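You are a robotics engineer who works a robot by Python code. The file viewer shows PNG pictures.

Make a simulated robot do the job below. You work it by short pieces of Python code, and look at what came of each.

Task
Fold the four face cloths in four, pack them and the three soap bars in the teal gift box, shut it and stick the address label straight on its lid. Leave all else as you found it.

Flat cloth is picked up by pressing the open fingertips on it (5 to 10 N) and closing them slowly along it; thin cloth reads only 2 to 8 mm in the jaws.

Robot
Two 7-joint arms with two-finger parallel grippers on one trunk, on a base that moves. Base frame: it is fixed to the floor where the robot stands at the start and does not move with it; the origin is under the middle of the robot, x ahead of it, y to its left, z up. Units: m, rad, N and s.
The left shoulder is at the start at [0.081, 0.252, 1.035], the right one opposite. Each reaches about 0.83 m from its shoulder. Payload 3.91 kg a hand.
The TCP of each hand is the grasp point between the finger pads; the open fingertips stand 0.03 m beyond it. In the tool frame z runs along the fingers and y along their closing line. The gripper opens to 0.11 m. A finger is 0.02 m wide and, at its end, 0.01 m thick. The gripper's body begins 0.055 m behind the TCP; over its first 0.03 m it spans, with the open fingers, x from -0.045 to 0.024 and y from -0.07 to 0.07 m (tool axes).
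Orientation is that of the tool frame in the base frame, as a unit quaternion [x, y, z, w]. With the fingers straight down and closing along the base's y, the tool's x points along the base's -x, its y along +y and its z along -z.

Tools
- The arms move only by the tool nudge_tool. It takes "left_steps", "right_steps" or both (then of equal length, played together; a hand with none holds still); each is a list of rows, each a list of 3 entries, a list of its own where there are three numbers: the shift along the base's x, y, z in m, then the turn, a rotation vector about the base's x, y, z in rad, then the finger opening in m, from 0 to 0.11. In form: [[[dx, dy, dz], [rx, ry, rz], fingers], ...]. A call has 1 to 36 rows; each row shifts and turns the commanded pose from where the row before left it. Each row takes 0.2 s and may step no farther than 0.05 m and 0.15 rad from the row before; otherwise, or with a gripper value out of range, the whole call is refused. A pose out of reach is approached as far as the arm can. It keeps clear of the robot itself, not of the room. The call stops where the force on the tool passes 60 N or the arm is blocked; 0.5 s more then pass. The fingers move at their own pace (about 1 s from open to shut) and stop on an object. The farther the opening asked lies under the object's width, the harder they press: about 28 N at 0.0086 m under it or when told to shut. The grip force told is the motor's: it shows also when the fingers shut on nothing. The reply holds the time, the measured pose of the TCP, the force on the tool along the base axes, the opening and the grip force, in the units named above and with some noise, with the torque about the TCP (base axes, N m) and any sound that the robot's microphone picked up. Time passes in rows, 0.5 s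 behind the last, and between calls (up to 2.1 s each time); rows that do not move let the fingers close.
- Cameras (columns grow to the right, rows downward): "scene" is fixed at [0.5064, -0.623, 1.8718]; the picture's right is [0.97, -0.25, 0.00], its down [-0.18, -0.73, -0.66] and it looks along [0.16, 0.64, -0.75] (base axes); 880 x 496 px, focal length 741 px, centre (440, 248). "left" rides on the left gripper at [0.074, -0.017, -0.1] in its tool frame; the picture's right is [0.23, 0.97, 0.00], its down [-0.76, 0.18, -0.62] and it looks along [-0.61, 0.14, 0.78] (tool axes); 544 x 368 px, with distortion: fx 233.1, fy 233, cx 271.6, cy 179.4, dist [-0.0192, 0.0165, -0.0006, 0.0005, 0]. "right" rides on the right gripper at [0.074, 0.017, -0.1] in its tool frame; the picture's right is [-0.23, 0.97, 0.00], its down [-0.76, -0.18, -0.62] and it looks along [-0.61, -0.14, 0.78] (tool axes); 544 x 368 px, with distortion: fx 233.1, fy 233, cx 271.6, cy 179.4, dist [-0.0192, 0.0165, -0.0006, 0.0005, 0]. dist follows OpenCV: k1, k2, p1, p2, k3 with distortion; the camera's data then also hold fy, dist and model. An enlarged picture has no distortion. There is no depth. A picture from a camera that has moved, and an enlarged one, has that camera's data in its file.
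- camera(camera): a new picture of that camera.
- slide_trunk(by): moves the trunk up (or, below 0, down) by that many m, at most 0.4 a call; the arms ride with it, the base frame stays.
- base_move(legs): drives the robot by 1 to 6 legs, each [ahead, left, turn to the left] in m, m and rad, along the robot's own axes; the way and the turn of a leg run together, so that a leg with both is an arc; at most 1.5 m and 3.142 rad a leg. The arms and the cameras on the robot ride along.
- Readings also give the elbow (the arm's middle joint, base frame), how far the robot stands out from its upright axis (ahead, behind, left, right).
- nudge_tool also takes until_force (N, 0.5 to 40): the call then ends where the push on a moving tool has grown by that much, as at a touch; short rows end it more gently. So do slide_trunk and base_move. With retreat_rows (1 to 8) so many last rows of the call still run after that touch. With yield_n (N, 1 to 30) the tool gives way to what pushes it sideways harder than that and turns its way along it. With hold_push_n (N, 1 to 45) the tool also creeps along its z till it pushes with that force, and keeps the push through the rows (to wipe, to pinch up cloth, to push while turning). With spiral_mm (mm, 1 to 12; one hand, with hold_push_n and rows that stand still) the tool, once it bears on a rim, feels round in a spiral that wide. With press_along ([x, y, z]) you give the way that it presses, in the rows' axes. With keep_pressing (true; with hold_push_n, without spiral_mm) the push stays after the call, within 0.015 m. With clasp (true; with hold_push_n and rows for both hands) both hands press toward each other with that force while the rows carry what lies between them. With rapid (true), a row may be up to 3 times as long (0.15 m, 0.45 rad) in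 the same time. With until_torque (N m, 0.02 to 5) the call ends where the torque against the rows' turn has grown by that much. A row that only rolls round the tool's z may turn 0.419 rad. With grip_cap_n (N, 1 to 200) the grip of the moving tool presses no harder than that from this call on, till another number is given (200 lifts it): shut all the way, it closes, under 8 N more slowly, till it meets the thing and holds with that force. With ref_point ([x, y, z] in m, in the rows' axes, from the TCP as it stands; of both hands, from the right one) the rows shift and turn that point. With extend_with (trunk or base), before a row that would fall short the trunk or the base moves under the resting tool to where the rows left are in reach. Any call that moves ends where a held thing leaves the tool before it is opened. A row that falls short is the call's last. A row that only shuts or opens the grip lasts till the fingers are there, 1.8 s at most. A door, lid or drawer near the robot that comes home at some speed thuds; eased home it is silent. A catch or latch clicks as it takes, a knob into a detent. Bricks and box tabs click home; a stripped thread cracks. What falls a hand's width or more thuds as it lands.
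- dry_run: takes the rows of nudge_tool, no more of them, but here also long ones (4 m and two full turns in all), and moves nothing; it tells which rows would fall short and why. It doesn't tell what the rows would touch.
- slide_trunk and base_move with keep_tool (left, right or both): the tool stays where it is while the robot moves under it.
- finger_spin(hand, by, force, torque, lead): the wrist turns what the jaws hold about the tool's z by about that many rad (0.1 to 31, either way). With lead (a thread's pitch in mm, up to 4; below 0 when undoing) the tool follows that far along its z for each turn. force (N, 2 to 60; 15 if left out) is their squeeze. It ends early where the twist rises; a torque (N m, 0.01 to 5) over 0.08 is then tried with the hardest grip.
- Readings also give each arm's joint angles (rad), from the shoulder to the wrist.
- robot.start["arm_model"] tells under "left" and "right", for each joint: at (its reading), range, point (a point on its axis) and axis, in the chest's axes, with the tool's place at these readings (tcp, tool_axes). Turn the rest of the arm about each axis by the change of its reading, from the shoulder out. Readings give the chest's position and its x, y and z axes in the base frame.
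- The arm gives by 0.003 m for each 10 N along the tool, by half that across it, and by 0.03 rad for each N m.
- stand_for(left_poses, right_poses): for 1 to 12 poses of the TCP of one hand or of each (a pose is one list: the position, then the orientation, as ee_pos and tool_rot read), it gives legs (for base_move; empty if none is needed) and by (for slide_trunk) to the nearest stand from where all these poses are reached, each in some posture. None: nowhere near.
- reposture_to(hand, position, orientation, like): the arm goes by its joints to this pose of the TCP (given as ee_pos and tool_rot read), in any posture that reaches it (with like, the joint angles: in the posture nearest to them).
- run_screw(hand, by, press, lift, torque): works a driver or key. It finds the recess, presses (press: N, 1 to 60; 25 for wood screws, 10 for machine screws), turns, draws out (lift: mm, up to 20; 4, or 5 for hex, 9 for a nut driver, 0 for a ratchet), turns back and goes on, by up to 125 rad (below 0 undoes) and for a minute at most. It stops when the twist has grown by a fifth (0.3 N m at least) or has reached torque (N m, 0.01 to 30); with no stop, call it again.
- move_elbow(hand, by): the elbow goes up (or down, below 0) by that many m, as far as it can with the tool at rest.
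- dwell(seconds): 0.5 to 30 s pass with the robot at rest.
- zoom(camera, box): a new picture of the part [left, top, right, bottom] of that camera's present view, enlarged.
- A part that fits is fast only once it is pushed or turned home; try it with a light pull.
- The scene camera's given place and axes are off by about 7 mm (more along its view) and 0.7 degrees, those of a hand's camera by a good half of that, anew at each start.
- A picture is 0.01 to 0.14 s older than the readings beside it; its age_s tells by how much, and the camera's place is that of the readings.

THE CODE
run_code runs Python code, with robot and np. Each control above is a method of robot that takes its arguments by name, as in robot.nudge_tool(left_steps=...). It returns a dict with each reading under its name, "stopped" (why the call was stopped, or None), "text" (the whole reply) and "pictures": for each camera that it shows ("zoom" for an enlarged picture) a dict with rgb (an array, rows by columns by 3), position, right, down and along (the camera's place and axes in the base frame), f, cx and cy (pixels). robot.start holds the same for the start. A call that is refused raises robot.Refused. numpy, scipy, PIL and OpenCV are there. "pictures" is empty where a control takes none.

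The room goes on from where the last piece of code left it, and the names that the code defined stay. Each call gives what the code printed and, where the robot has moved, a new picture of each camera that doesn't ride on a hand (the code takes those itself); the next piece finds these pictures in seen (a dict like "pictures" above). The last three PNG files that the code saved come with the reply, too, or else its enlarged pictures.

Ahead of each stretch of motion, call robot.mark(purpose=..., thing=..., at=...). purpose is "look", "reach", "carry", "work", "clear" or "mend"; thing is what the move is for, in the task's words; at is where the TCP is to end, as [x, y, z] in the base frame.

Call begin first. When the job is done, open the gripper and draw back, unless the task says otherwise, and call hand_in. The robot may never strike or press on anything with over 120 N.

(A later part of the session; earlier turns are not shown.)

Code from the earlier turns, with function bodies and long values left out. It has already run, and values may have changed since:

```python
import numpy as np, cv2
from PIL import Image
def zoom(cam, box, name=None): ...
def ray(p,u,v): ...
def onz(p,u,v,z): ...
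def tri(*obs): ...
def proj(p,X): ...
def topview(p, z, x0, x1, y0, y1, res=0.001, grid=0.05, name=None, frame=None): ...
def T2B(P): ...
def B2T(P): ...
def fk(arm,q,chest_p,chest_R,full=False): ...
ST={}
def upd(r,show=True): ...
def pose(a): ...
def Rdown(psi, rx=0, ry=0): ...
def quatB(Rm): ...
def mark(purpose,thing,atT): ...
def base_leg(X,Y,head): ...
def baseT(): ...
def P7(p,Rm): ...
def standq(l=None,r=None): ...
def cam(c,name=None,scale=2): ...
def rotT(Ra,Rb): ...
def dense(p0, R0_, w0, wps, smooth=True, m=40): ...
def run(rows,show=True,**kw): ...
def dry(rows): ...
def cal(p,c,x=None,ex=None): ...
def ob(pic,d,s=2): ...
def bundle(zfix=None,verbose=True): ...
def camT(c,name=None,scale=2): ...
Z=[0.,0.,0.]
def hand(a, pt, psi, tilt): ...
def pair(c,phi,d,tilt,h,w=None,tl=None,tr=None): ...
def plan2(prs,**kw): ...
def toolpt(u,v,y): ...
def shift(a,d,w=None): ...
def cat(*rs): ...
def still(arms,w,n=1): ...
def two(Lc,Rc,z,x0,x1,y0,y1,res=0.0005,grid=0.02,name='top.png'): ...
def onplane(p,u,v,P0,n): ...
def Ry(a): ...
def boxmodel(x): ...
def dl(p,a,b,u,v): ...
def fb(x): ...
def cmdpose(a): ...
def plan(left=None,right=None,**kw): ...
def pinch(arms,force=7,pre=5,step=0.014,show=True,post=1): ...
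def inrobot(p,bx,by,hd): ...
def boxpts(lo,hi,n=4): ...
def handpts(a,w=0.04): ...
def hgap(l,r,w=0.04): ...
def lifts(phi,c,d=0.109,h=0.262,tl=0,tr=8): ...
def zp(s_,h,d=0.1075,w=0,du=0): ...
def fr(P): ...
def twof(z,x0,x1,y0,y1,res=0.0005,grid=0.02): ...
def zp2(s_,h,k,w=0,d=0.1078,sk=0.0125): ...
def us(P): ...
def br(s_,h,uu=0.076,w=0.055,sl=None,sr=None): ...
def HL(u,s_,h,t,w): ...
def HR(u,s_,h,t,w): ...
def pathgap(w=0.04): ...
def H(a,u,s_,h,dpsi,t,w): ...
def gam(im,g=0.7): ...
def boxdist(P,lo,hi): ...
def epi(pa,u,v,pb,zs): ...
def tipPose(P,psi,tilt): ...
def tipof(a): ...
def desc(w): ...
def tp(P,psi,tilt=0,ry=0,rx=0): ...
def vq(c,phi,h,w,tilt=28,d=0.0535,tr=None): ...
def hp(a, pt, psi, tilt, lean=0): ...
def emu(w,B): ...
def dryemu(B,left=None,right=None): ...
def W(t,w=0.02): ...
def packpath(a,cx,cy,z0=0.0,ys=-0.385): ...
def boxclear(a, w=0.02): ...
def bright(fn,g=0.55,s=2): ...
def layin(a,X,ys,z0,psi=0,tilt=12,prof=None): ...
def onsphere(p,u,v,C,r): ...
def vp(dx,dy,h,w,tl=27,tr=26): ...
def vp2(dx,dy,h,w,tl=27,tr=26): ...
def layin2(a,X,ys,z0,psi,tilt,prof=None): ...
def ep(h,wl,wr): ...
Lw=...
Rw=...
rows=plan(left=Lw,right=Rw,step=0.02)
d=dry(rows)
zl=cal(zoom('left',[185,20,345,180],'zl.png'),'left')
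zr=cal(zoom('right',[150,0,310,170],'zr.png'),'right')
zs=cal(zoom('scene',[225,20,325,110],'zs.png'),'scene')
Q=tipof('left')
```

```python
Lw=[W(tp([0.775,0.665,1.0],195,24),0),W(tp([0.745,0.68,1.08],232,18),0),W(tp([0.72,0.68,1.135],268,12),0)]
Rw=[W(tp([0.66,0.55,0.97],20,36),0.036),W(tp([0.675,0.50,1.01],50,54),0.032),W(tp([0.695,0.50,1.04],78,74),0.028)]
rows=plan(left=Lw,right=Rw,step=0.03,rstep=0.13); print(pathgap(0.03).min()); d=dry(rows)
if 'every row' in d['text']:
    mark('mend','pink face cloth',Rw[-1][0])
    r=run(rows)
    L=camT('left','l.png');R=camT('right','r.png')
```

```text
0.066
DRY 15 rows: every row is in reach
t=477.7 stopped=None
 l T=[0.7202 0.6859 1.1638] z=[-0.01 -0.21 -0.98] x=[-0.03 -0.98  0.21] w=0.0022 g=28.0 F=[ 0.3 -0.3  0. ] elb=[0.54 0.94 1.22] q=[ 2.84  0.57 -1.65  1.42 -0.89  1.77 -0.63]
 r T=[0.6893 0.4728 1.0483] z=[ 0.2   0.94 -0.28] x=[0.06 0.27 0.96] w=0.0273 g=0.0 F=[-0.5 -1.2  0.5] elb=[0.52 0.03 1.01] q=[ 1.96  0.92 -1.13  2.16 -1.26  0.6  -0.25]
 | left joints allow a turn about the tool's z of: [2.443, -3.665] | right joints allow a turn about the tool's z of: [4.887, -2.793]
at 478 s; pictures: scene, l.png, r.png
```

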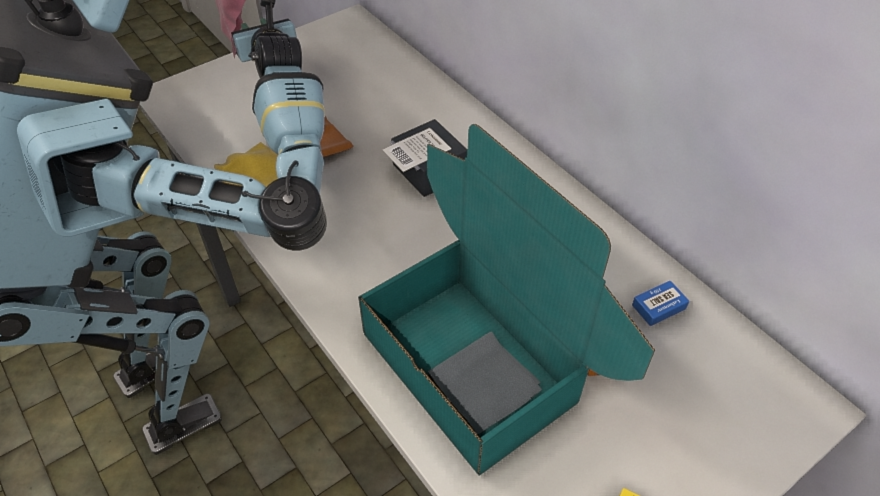

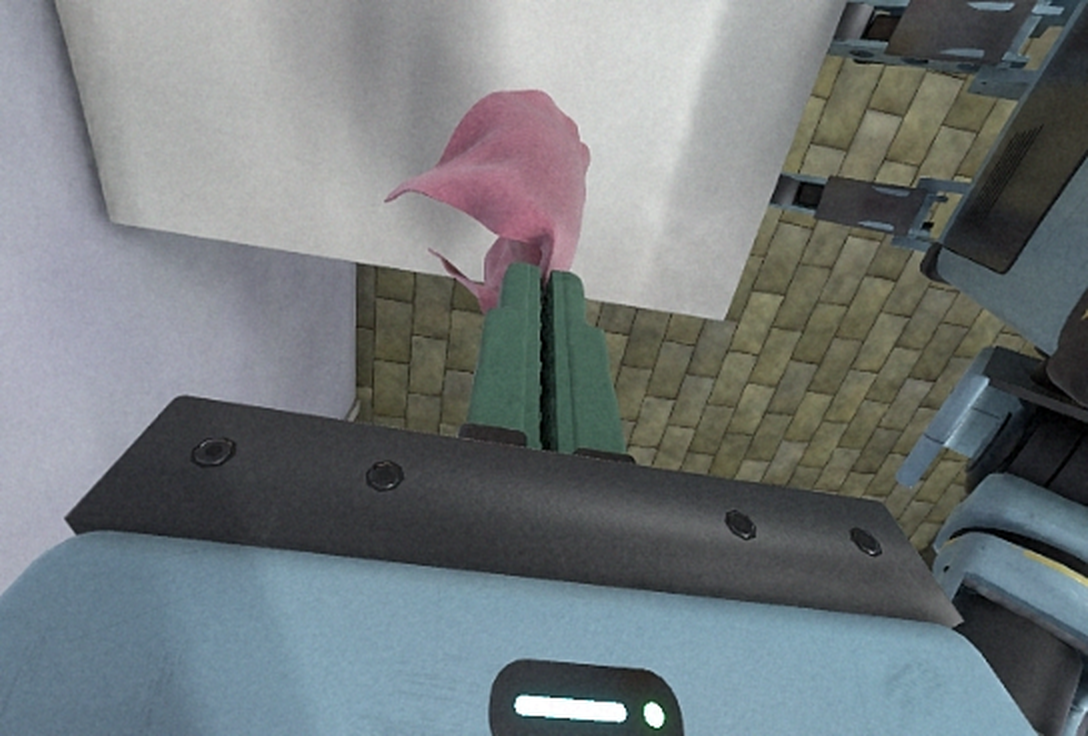

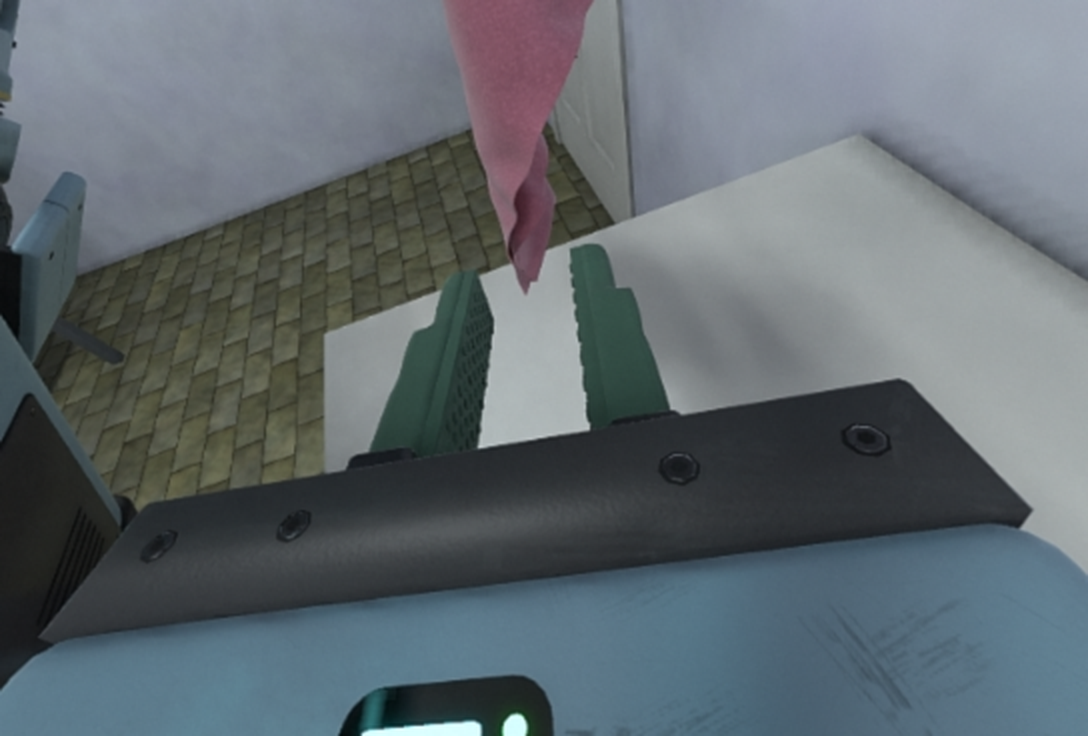

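```python
Q=tipof('left'); print(Q)
zl=cal(zoom('left',[175,35,315,170],'zl.png'),'left'); bright('zl.png',0.8,2)
for nm,uv,rr in [('C1',(385,202),(0.085,0.10)),('C2',(430,250),(0.13,0.15))]:
    for r_ in rr: print(nm,onsphere(L,uv[0]/2,uv[1]/2,Q,r_))
zr=cal(zoom('right',[200,0,340,155],'zr.png'),'right'); bright('zr.png',0.7,2)
```

```text
[0.7199 0.6796 1.1345]
C1 (array([0.75 , 0.646, 1.207]), array([0.781, 0.67 , 1.076]), np.float64(0.051))
C1 (array([0.746, 0.643, 1.224]), array([0.785, 0.673, 1.059]), np.float64(0.051))
C2 (array([0.736, 0.639, 1.257]), array([0.77 , 0.702, 1.017]), np.float64(0.034))
C2 (array([0.733, 0.634, 1.277]), array([0.773, 0.707, 0.997]), np.float64(0.034))
at 481 s; pictures: zl.png, zr.png
```

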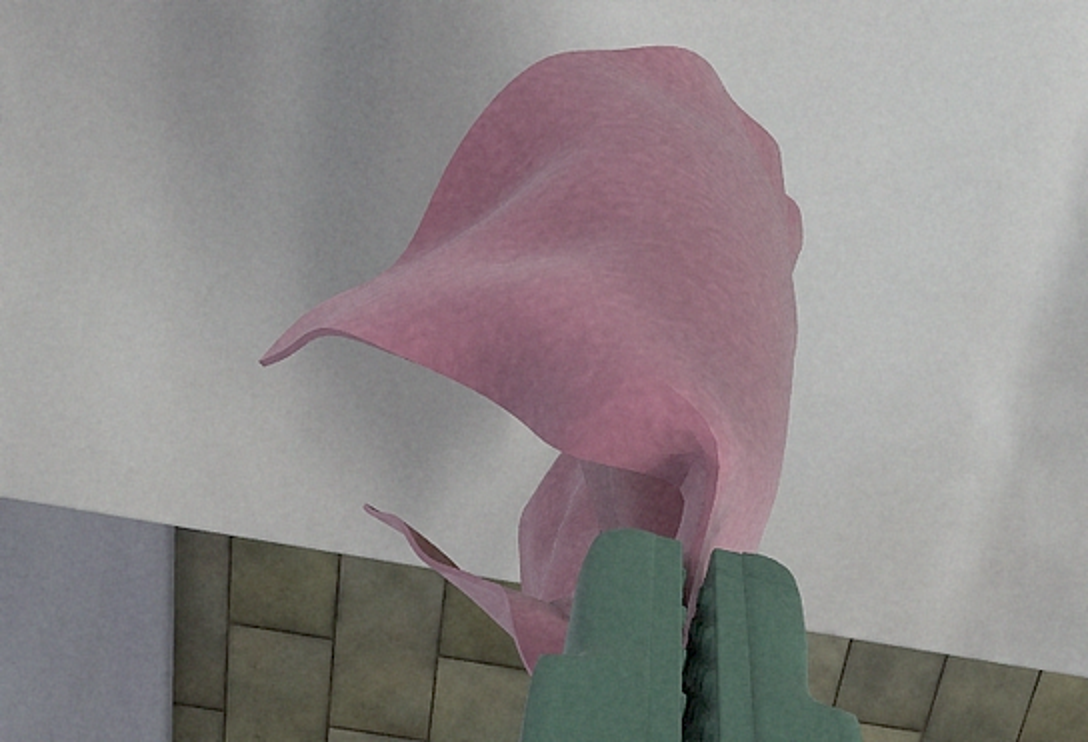

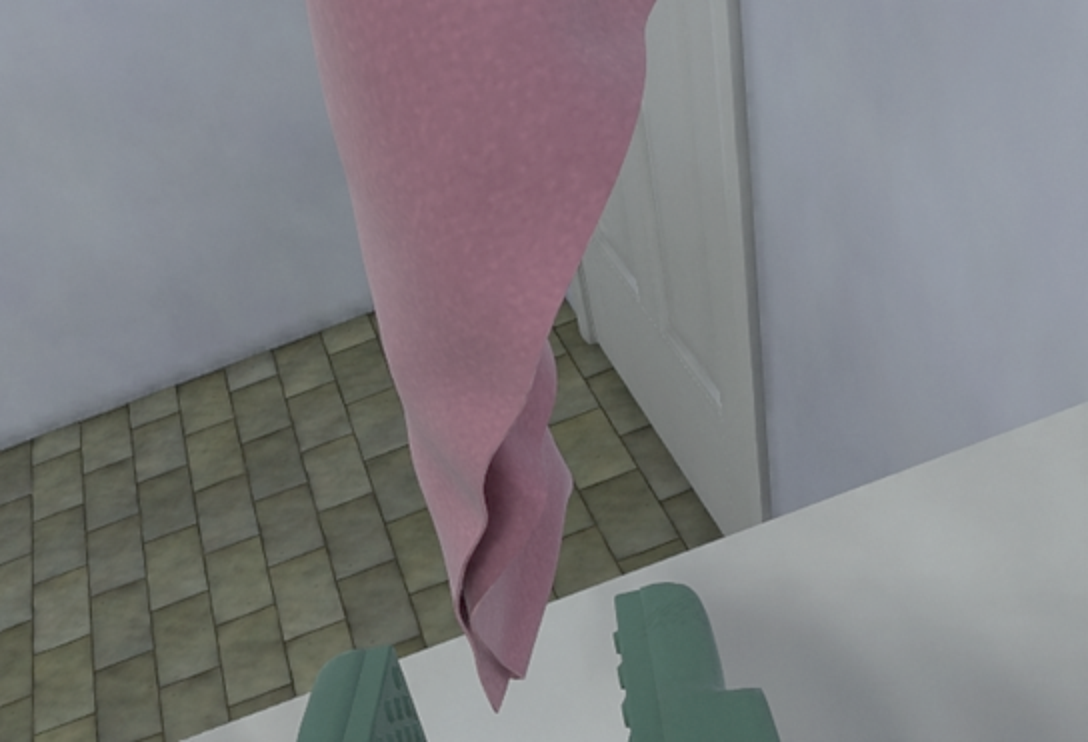

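```python
Lw=[W(tp(Q,193,12),0)]
Rw=[W(tp([0.742,0.566,1.10],105,55),0.03)]
rows=plan(left=Lw,right=Rw,step=0.03,rstep=0.13); print(pathgap(0.03).min()); d=dry(rows)
if 'every row' in d['text']:
    mark('mend','pink face cloth',Rw[-1][0])
    r=run(rows)
    L=camT('left','l.png');R=camT('right','r.png')
```

```text
0.085
DRY 12 rows: every row is in reach
t=483.4 stopped=None
 l T=[0.7255 0.6809 1.164 ] z=[-0.2  -0.05 -0.98] x=[-0.95 -0.22  0.21] w=0.0022 g=28.0 F=[0.4 0.4 0. ] elb=[0.56 0.89 1.23] q=[ 2.81  0.4  -1.68  1.19 -0.85  2.02 -1.98]
 r T=[0.7474 0.5418 1.1161] z=[-0.21  0.79 -0.57] x=[-0.14  0.55  0.82] w=0.0305 g=0.2 F=[-0.1 -0.7  0.3] elb=[0.62 0.18 1.08] q=[ 2.24  0.38 -1.1   1.37 -0.93  1.36 -0.72]
 | left joints allow a turn about the tool's z of: [0.873, -5.061] | right joints allow a turn about the tool's z of: [4.363, -2.443]
at 484 s; pictures: scene, l.png, r.png
```

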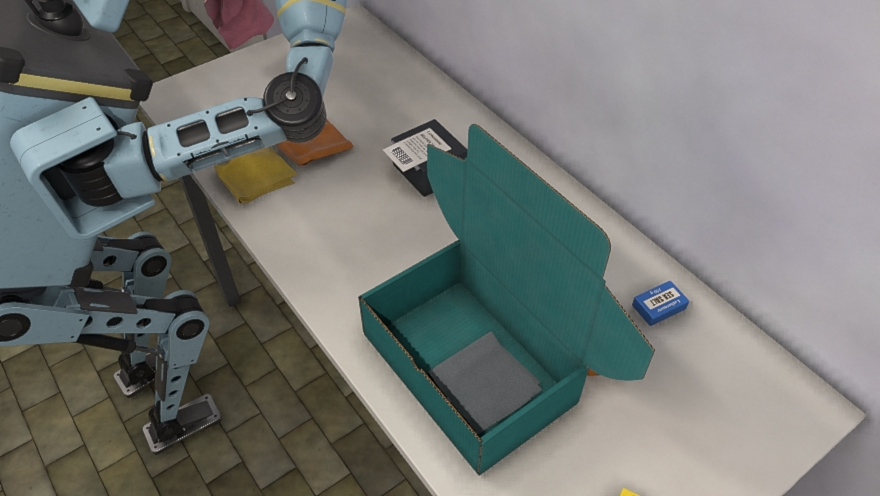

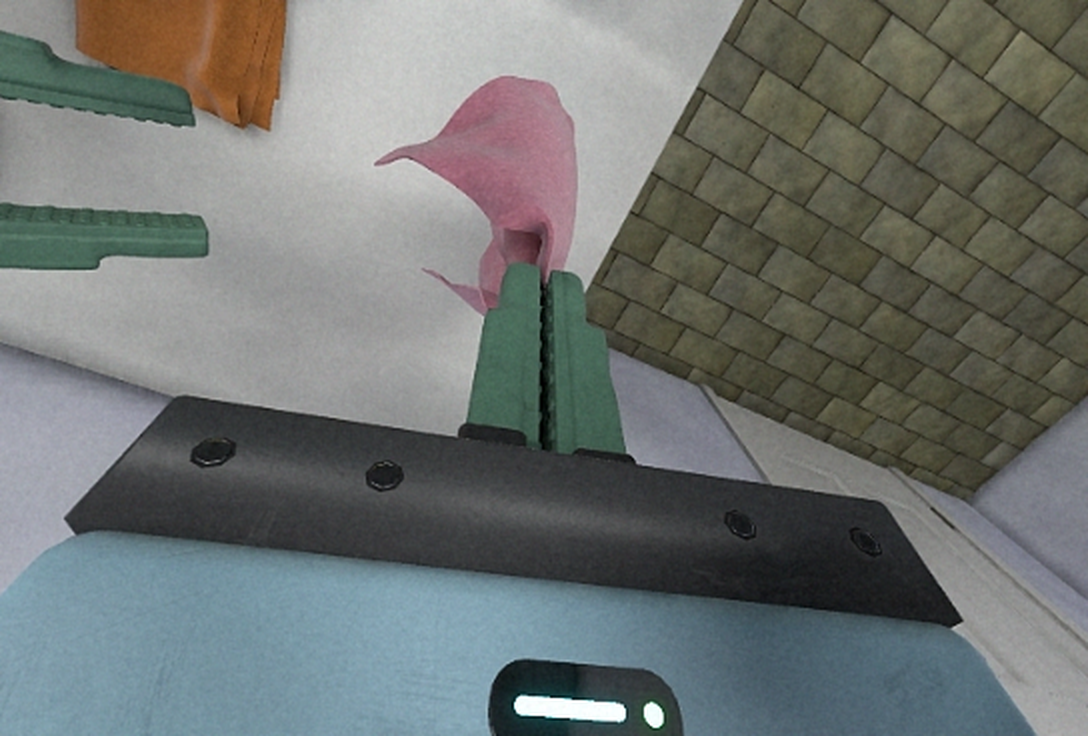

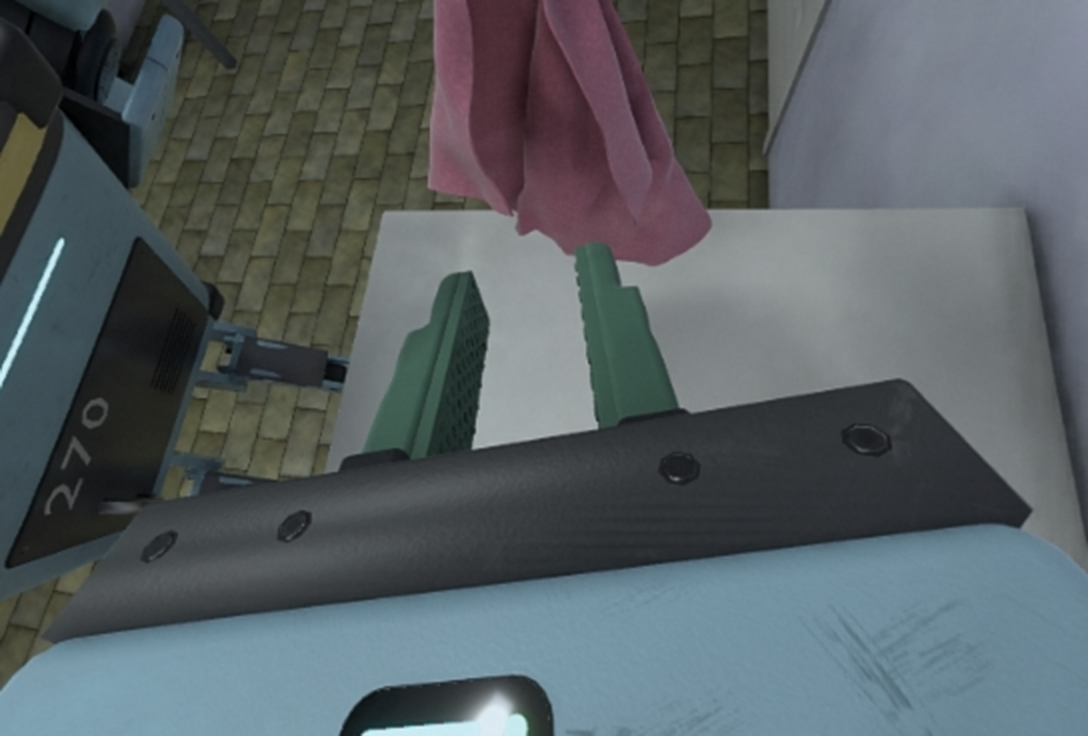

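```python
zr=cal(zoom('right',[200,0,360,140],'zr.png'),'right'); bright('zr.png',0.7,2)
pr,Rr=pose('right')
for nm,a,b in [('C1',(374,163),(514,216)),('C2',(422,270),(636,222))]:
    X,e=tri((L,a[0]/2,a[1]/2),(R,b[0]/2,b[1]/2)); print(nm,np.round(X,4),e,round(np.linalg.norm(X-Q),3),'tool',np.round(Rr.T@(X-pr),4),'zr',np.round(proj(zr,X)[0]*2))
for q,uv in (([0.01,-0.020,0.03],(190,100)),([0.01,0.020,0.03],(206,243))):
    X=pr+Rr@q; Y=onz(L,uv[0]/2,uv[1]/2,X[2]); print(np.round(X,4),np.round(Y-X,4))
```

```text
C1 [0.7185 0.6089 1.0667] [0.0033, 0.0033] 0.098 tool [ 0.0005 -0.0104  0.0876] zr [403. 583.]
C2 [0.7679 0.6374 1.018 ] [0.0016, 0.0016] 0.133 tool [-0.0309  0.0448  0.1274] zr [737. 593.]
[0.7202 0.566  1.1073] [-0.0045 -0.0052  0.    ]
[0.7589 0.5763 1.1072] [ 0.0001 -0.0044  0.    ]
at 485 s; pictures: zr.png
```

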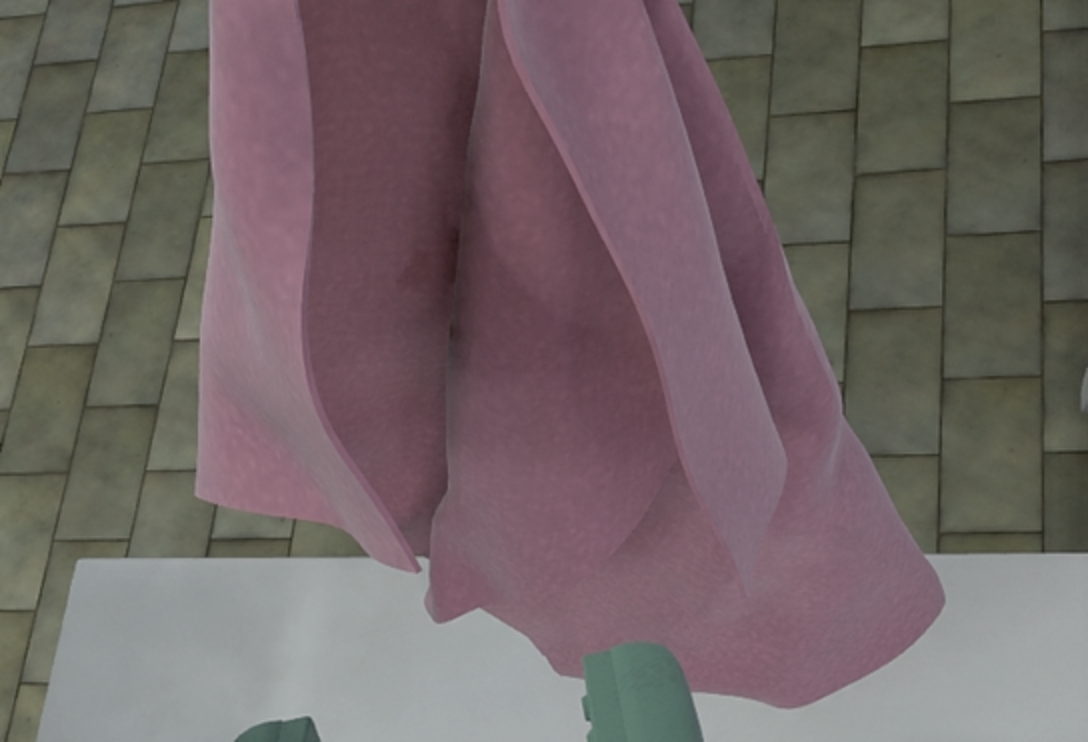

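```python
w=[(pr+Rr@[0.003,-0.012,0.045],Rr,0.032),(pr+Rr@[0.004,-0.014,0.083],Rr,0.03)]
rows=cat(plan(right=w,step=0.02),still(['right'],0.0,1)); print(pathgap(0.03).min()); d=dry(rows)
if 'every row' in d['text']:
    mark('mend','pink face cloth',w[-1][0])
    r=run(rows)
    L=camT('left','l.png');R=camT('right','r.png')
```

```text
0.031
DRY 7 rows: every row is in reach
t=487.1 stopped=None
 l T=[0.7255 0.6811 1.1639] z=[-0.2  -0.05 -0.98] x=[-0.95 -0.23  0.21] w=0.0022 g=27.3 F=[ 0.4  0.4 -0.1] elb=[0.56 0.89 1.23] q=[ 2.81  0.4  -1.68  1.19 -0.85  2.02 -1.97]
 r T=[0.7164 0.6061 1.0724] z=[-0.21  0.79 -0.58] x=[-0.15  0.56  0.82] w=0.0019 g=28.0 F=[-0.1 -0.7  0.4] elb=[0.63 0.21 1.06] q=[ 2.18  0.3  -1.16  1.5  -1.03  1.19 -0.62]
 | right joints allow a turn about the tool's z of: [4.538, -2.443]
at 487 s; pictures: scene, l.png, r.png
```

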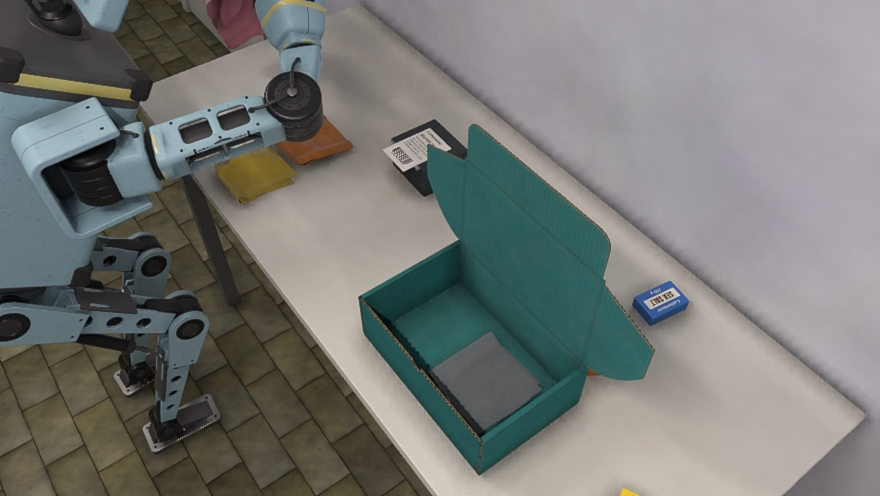

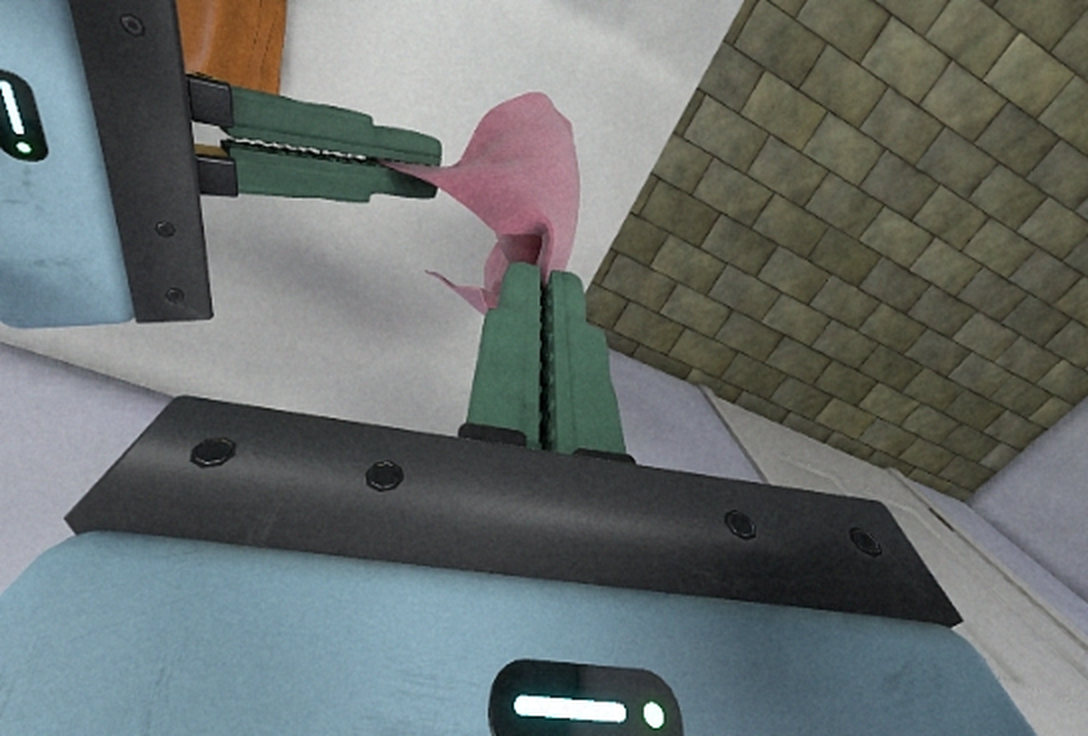

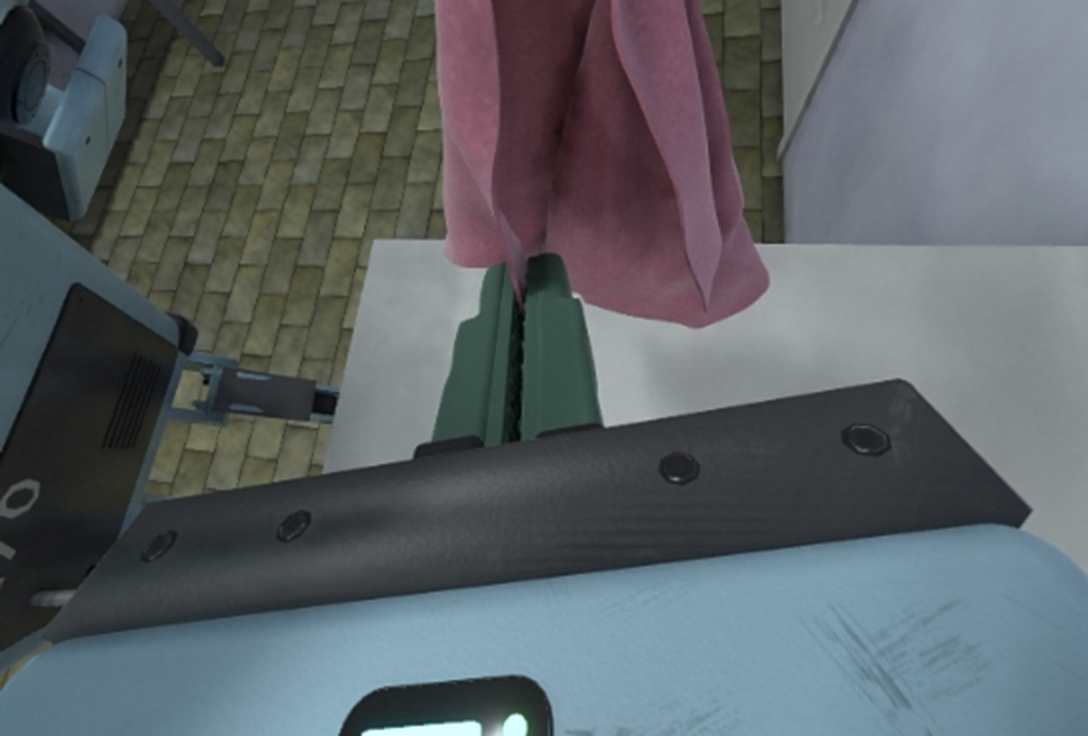

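```python
Pl=tipof('left'); Pr=tipof('right')
Lw=[W(tp(Pl+[0,0.018,0.018],196,14),0.03),W(tp([0.715,0.78,1.13],225,30),0.035),W(tp([0.705,0.80,1.03],255,55),0.035),W(tp([0.70,0.75,0.975],275,72),0.035)]
Rw=[W(tp(Pr+[0,-0.015,0.008],103,51),0),W(tp([0.712,0.585,1.11],98,35),0),W(tp([0.712,0.56,1.16],93,18),0),W(tp([0.712,0.545,1.18],90,6),0)]
rows=cat({'left_steps':[[Z,Z,0.02]],'right_steps':[[Z,Z,0.0]]},plan(left=Lw,right=Rw,step=0.035,rstep=0.13)); print(pathgap(0.03).min()); d=dry(rows)
if 'every row' in d['text']:
    mark('mend','pink face cloth',Lw[-1][0])
    r=run(rows)
    r=None
    L=camT('left','l.png');R=camT('right','r.png')
    zs=cal(zoom('scene',[200,0,320,100],'zs.png'),'scene'); bright('zs.png',0.7,1)
```

```text
0.03
DRY 16 rows: every row is in reach
t=491.0 stopped=None
 l T=[0.6973 0.7783 0.9847] z=[ 0.08 -0.95 -0.31] x=[ 0.03 -0.31  0.95] w=0.0340 g=0.0 F=[ 1.4 -0.6 -0.4] elb=[0.41 1.1  1.06] q=[ 2.44  1.34 -1.88  1.92 -0.31  0.92 -1.39]
 r T=[0.7117 0.5417 1.2104] z=[-0.01  0.11 -0.99] x=[0.   0.99 0.11] w=0.0019 g=28.4 F=[ 0.  -0.2 -0.6] elb=[0.57 0.3  1.24] q=[ 2.8   0.02 -1.39  0.93 -1.06  1.98 -0.46]
 | left joints allow a turn about the tool's z of: [1.745, -4.538] | right joints allow a turn about the tool's z of: [3.491, -2.443]
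at 492 s; pictures: scene, l.png, r.png, zs.png
```

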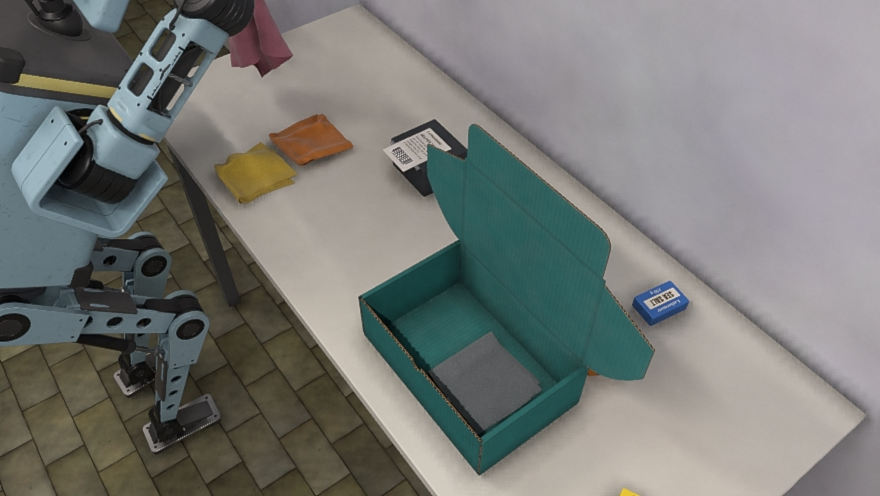

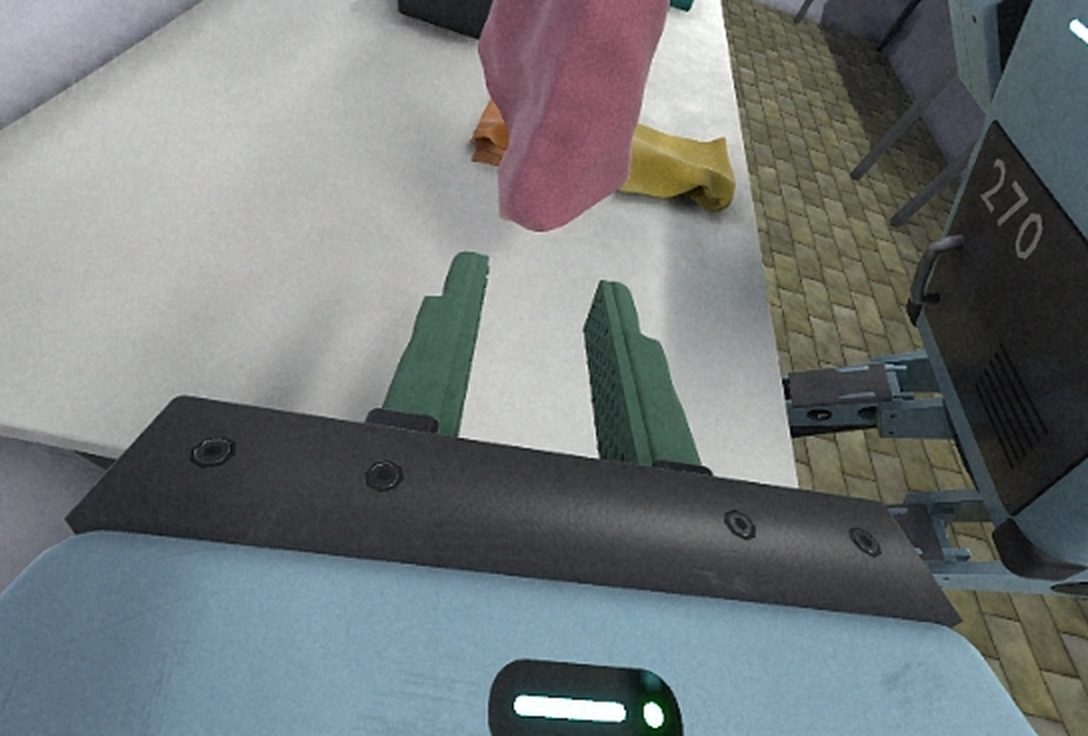

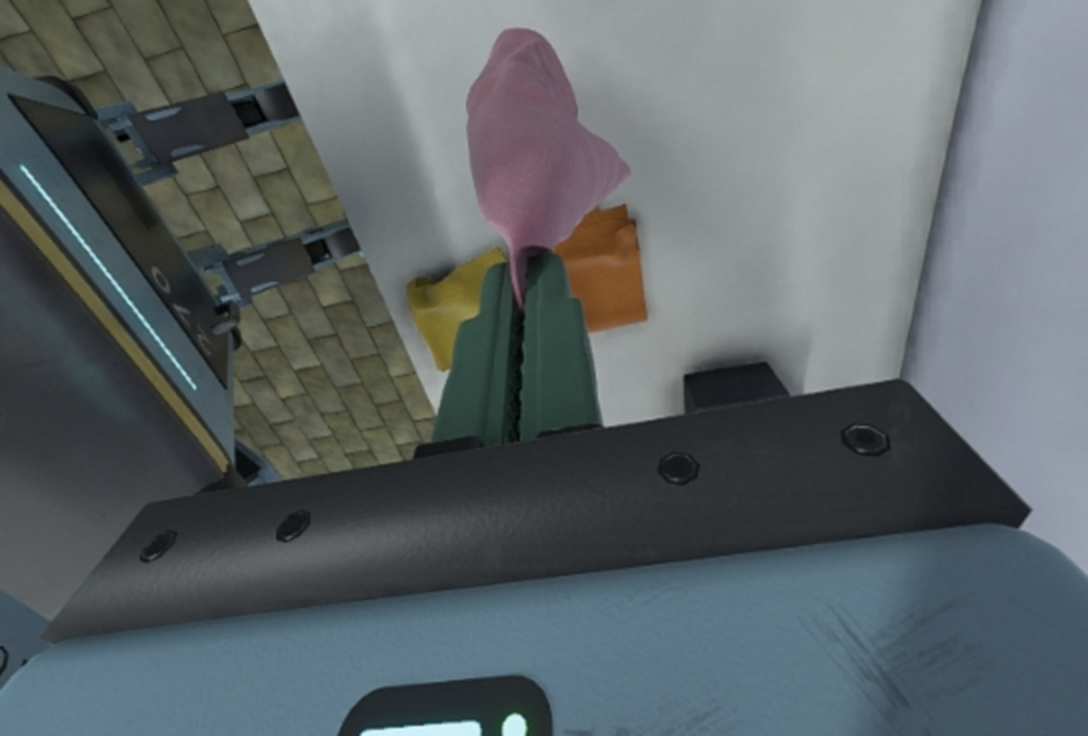

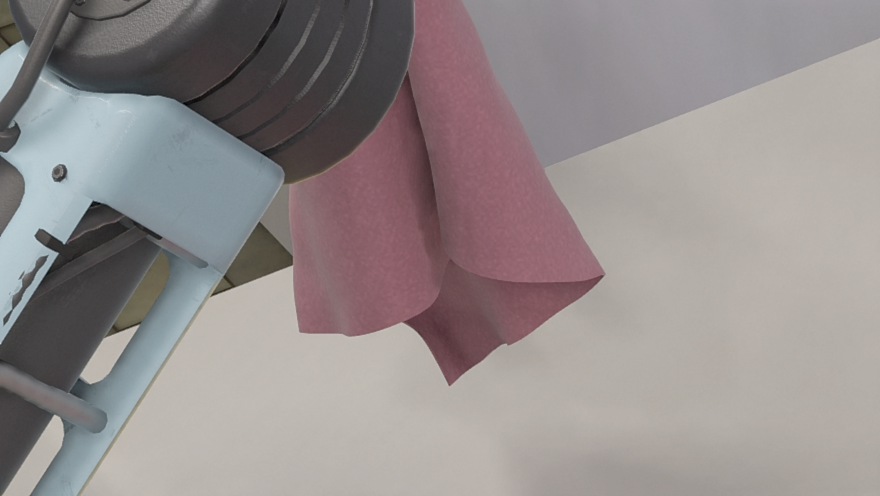

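```python
S=camT('scene','s.png'); Lc=camT('left','l.png'); Rc=camT('right','r.png')
print(tipof('left'),tipof('right'))
print(proj(S,[tipof('right'),tipof('left')]))
```

```text
[0.6998 0.7499 0.9754] [0.7115 0.5449 1.1806]
[[237.2412 -53.6784]
 [210.4748  -0.8582]]
at 493 s; pictures: s.png, l.png, r.png
```

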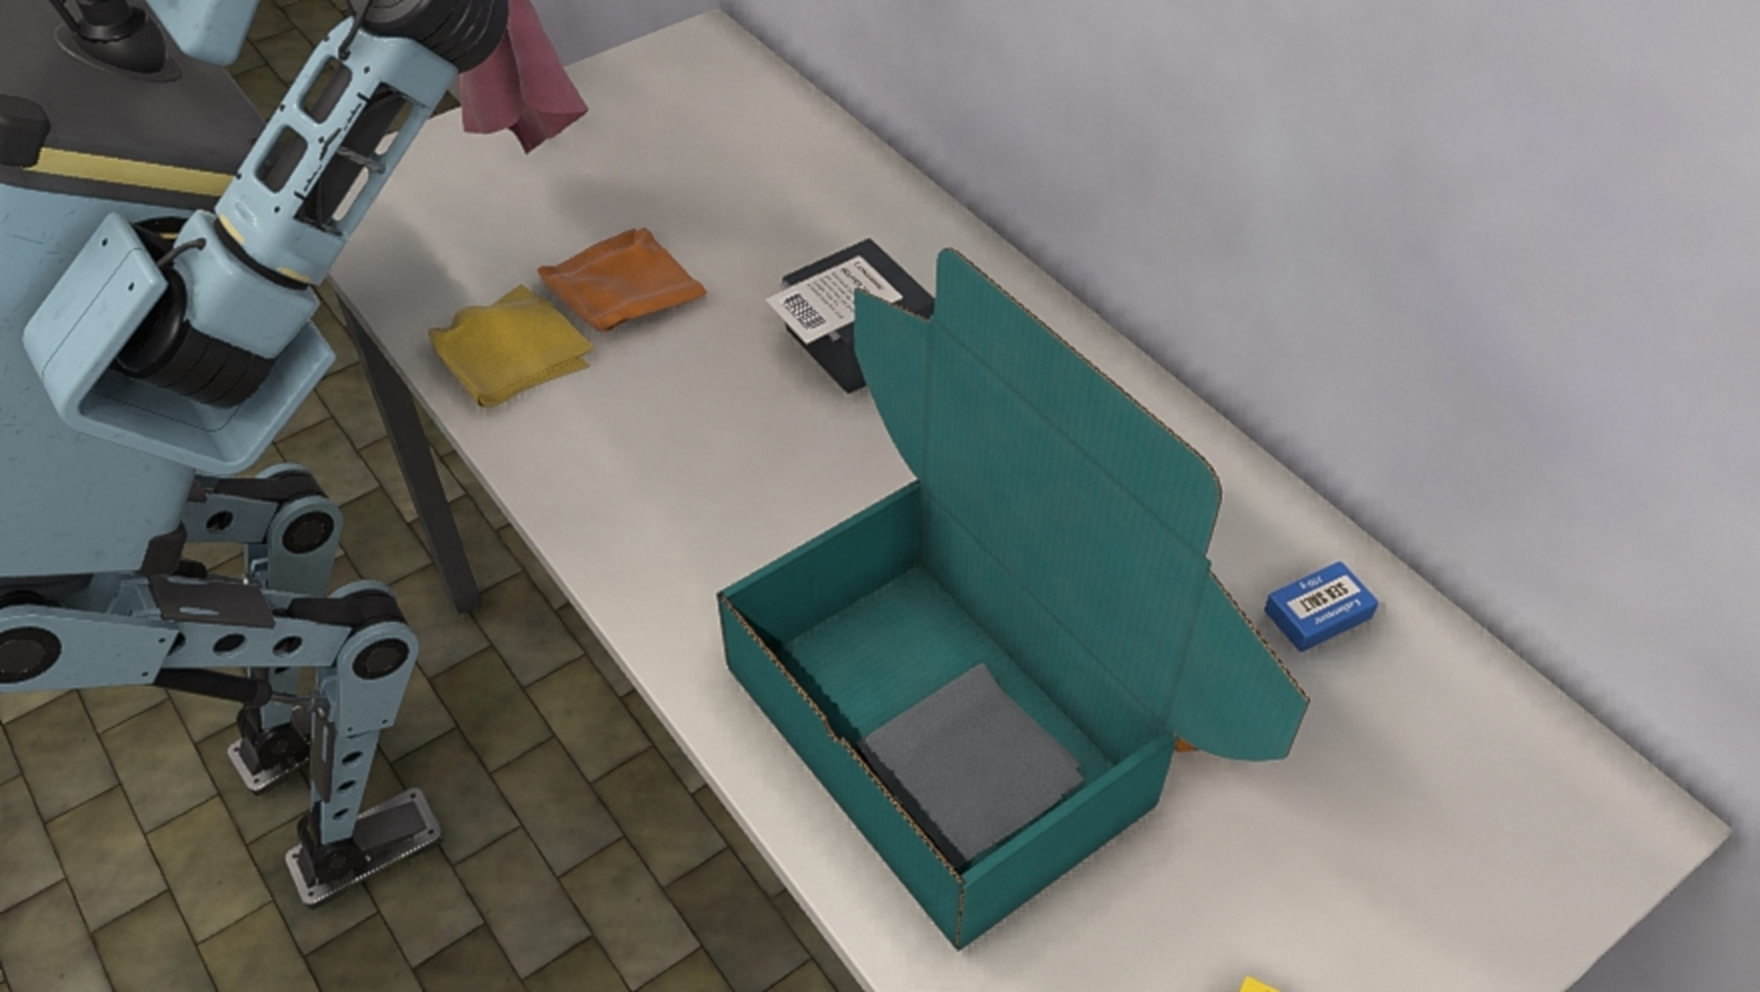

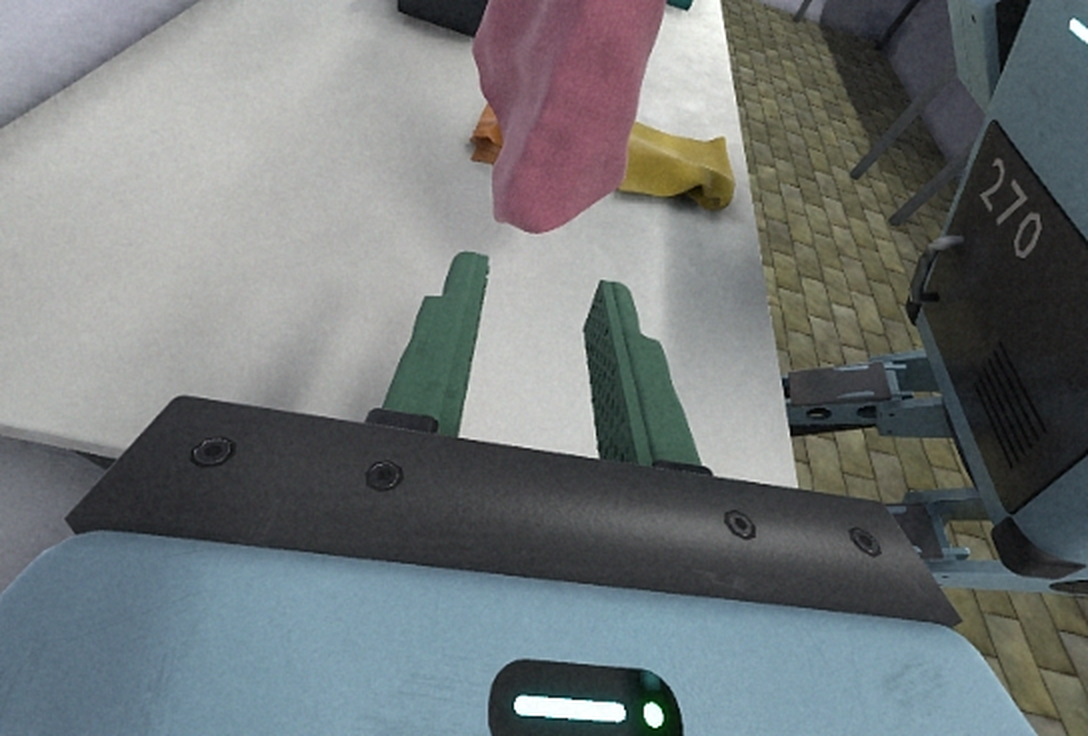

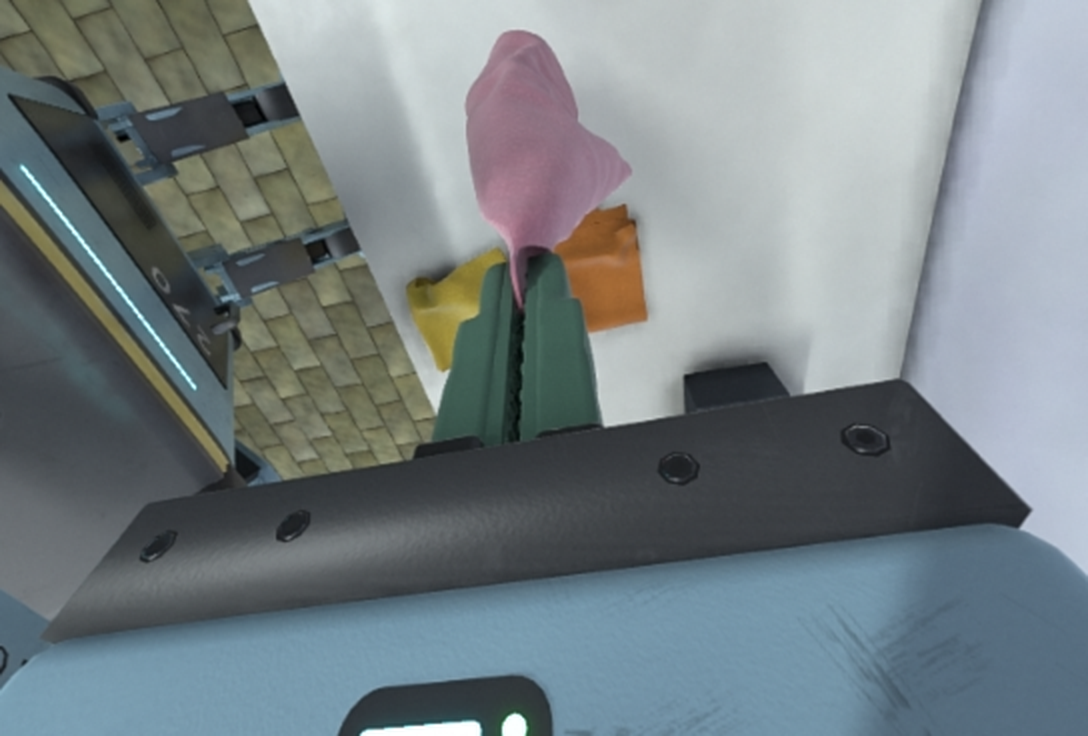

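```python
zs=cal(zoom('scene',[210,0,330,90],'zs.png'),'scene'); bright('zs.png',0.55,1)
zr=cal(zoom('right',[200,0,350,165],'zr.png'),'right'); 
zl=cal(zoom('left',[200,0,380,130],'zl.png'),'left');
print(zs['rgb'].shape,zr['rgb'].shape,zl['rgb'].shape)
print(S['position'],Rc['position'],Lc['position'])
```

```text
(496, 880, 3) (371, 544, 3) (371, 544, 3)
[ 0.2283 -0.7611  1.8742] [0.7325 0.6011 1.3166] [0.7053 0.8509 1.0856]
at 493 s; pictures: zs.png, zr.png, zl.png
```

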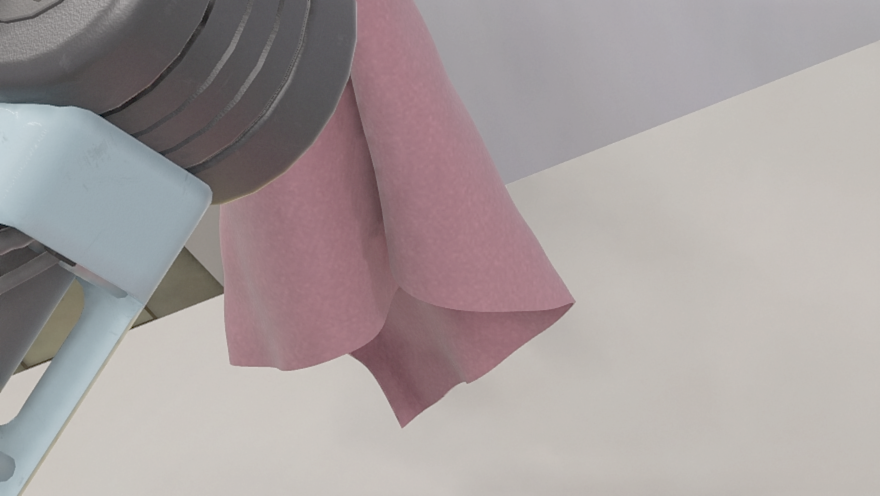

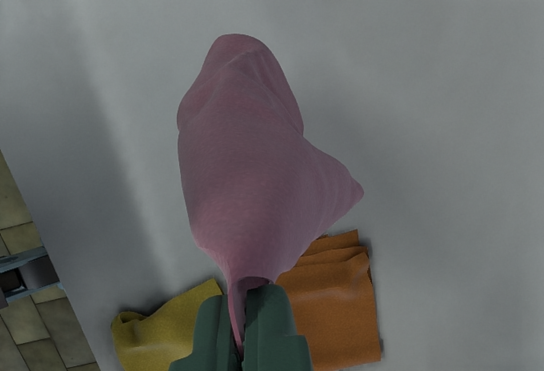

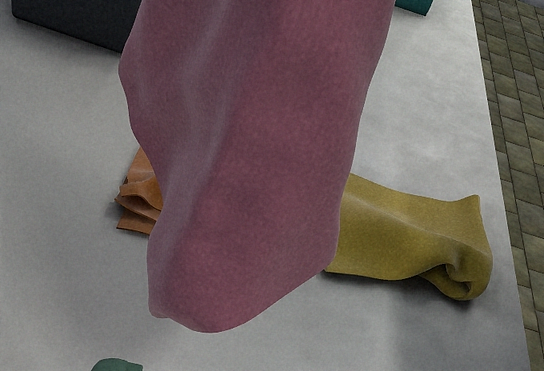

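```python
ims=[zoom('scene',[225,5,300,80])['rgb'].astype(float) for i in range(8)]
zs2=cal(zoom('scene',[225,5,300,80]),'scene')
m=np.mean(ims,0); print(m.shape,zs2['f'])
g=m[...,0]
lo,hi=np.percentile(g[100:400,300:600],[1,99])
im=np.clip((g-lo)/(hi-lo),0,1)
Image.fromarray((im*255).astype(np.uint8)[:, 200:700]).resize((1000,992),Image.LANCZOS).save('zs2.png')
print(ST['trunk travel left (down, up)'], ST["right joints allow a turn about the tool's z of"], ST["left joints allow a turn about the tool's z of"])
G=tipof('right')
for nm,(u,v),r in (('C',(402,428),0.335),('ext',(575,301),0.27),('seam',(400,287),0.238),('lft',(230,363),0.26)):
    print(nm,onsphere(zs,u,v,G,r))
print(tri((zs,575,301),(zr,363,192)))
```

```text
(496, 880, 3) 4901.2
[-0.299, 0.216] [3.491, -2.443] [1.745, -4.538]
C (array([0.594, 0.238, 1.116]), array([0.722, 0.59 , 0.849]), np.float64(0.244))
ext (array([0.679, 0.29 , 1.097]), array([0.781, 0.529, 0.92 ]), np.float64(0.22))
seam (array([0.639, 0.336, 1.093]), array([0.718, 0.547, 0.943]), np.float64(0.196))
lft (array([0.58 , 0.342, 1.085]), array([0.649, 0.56 , 0.929]), np.float64(0.22))
(array([0.7751, 0.5182, 0.9281]), [0.0012, 0.0012])
at 493 s; pictures: zs2.png
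```

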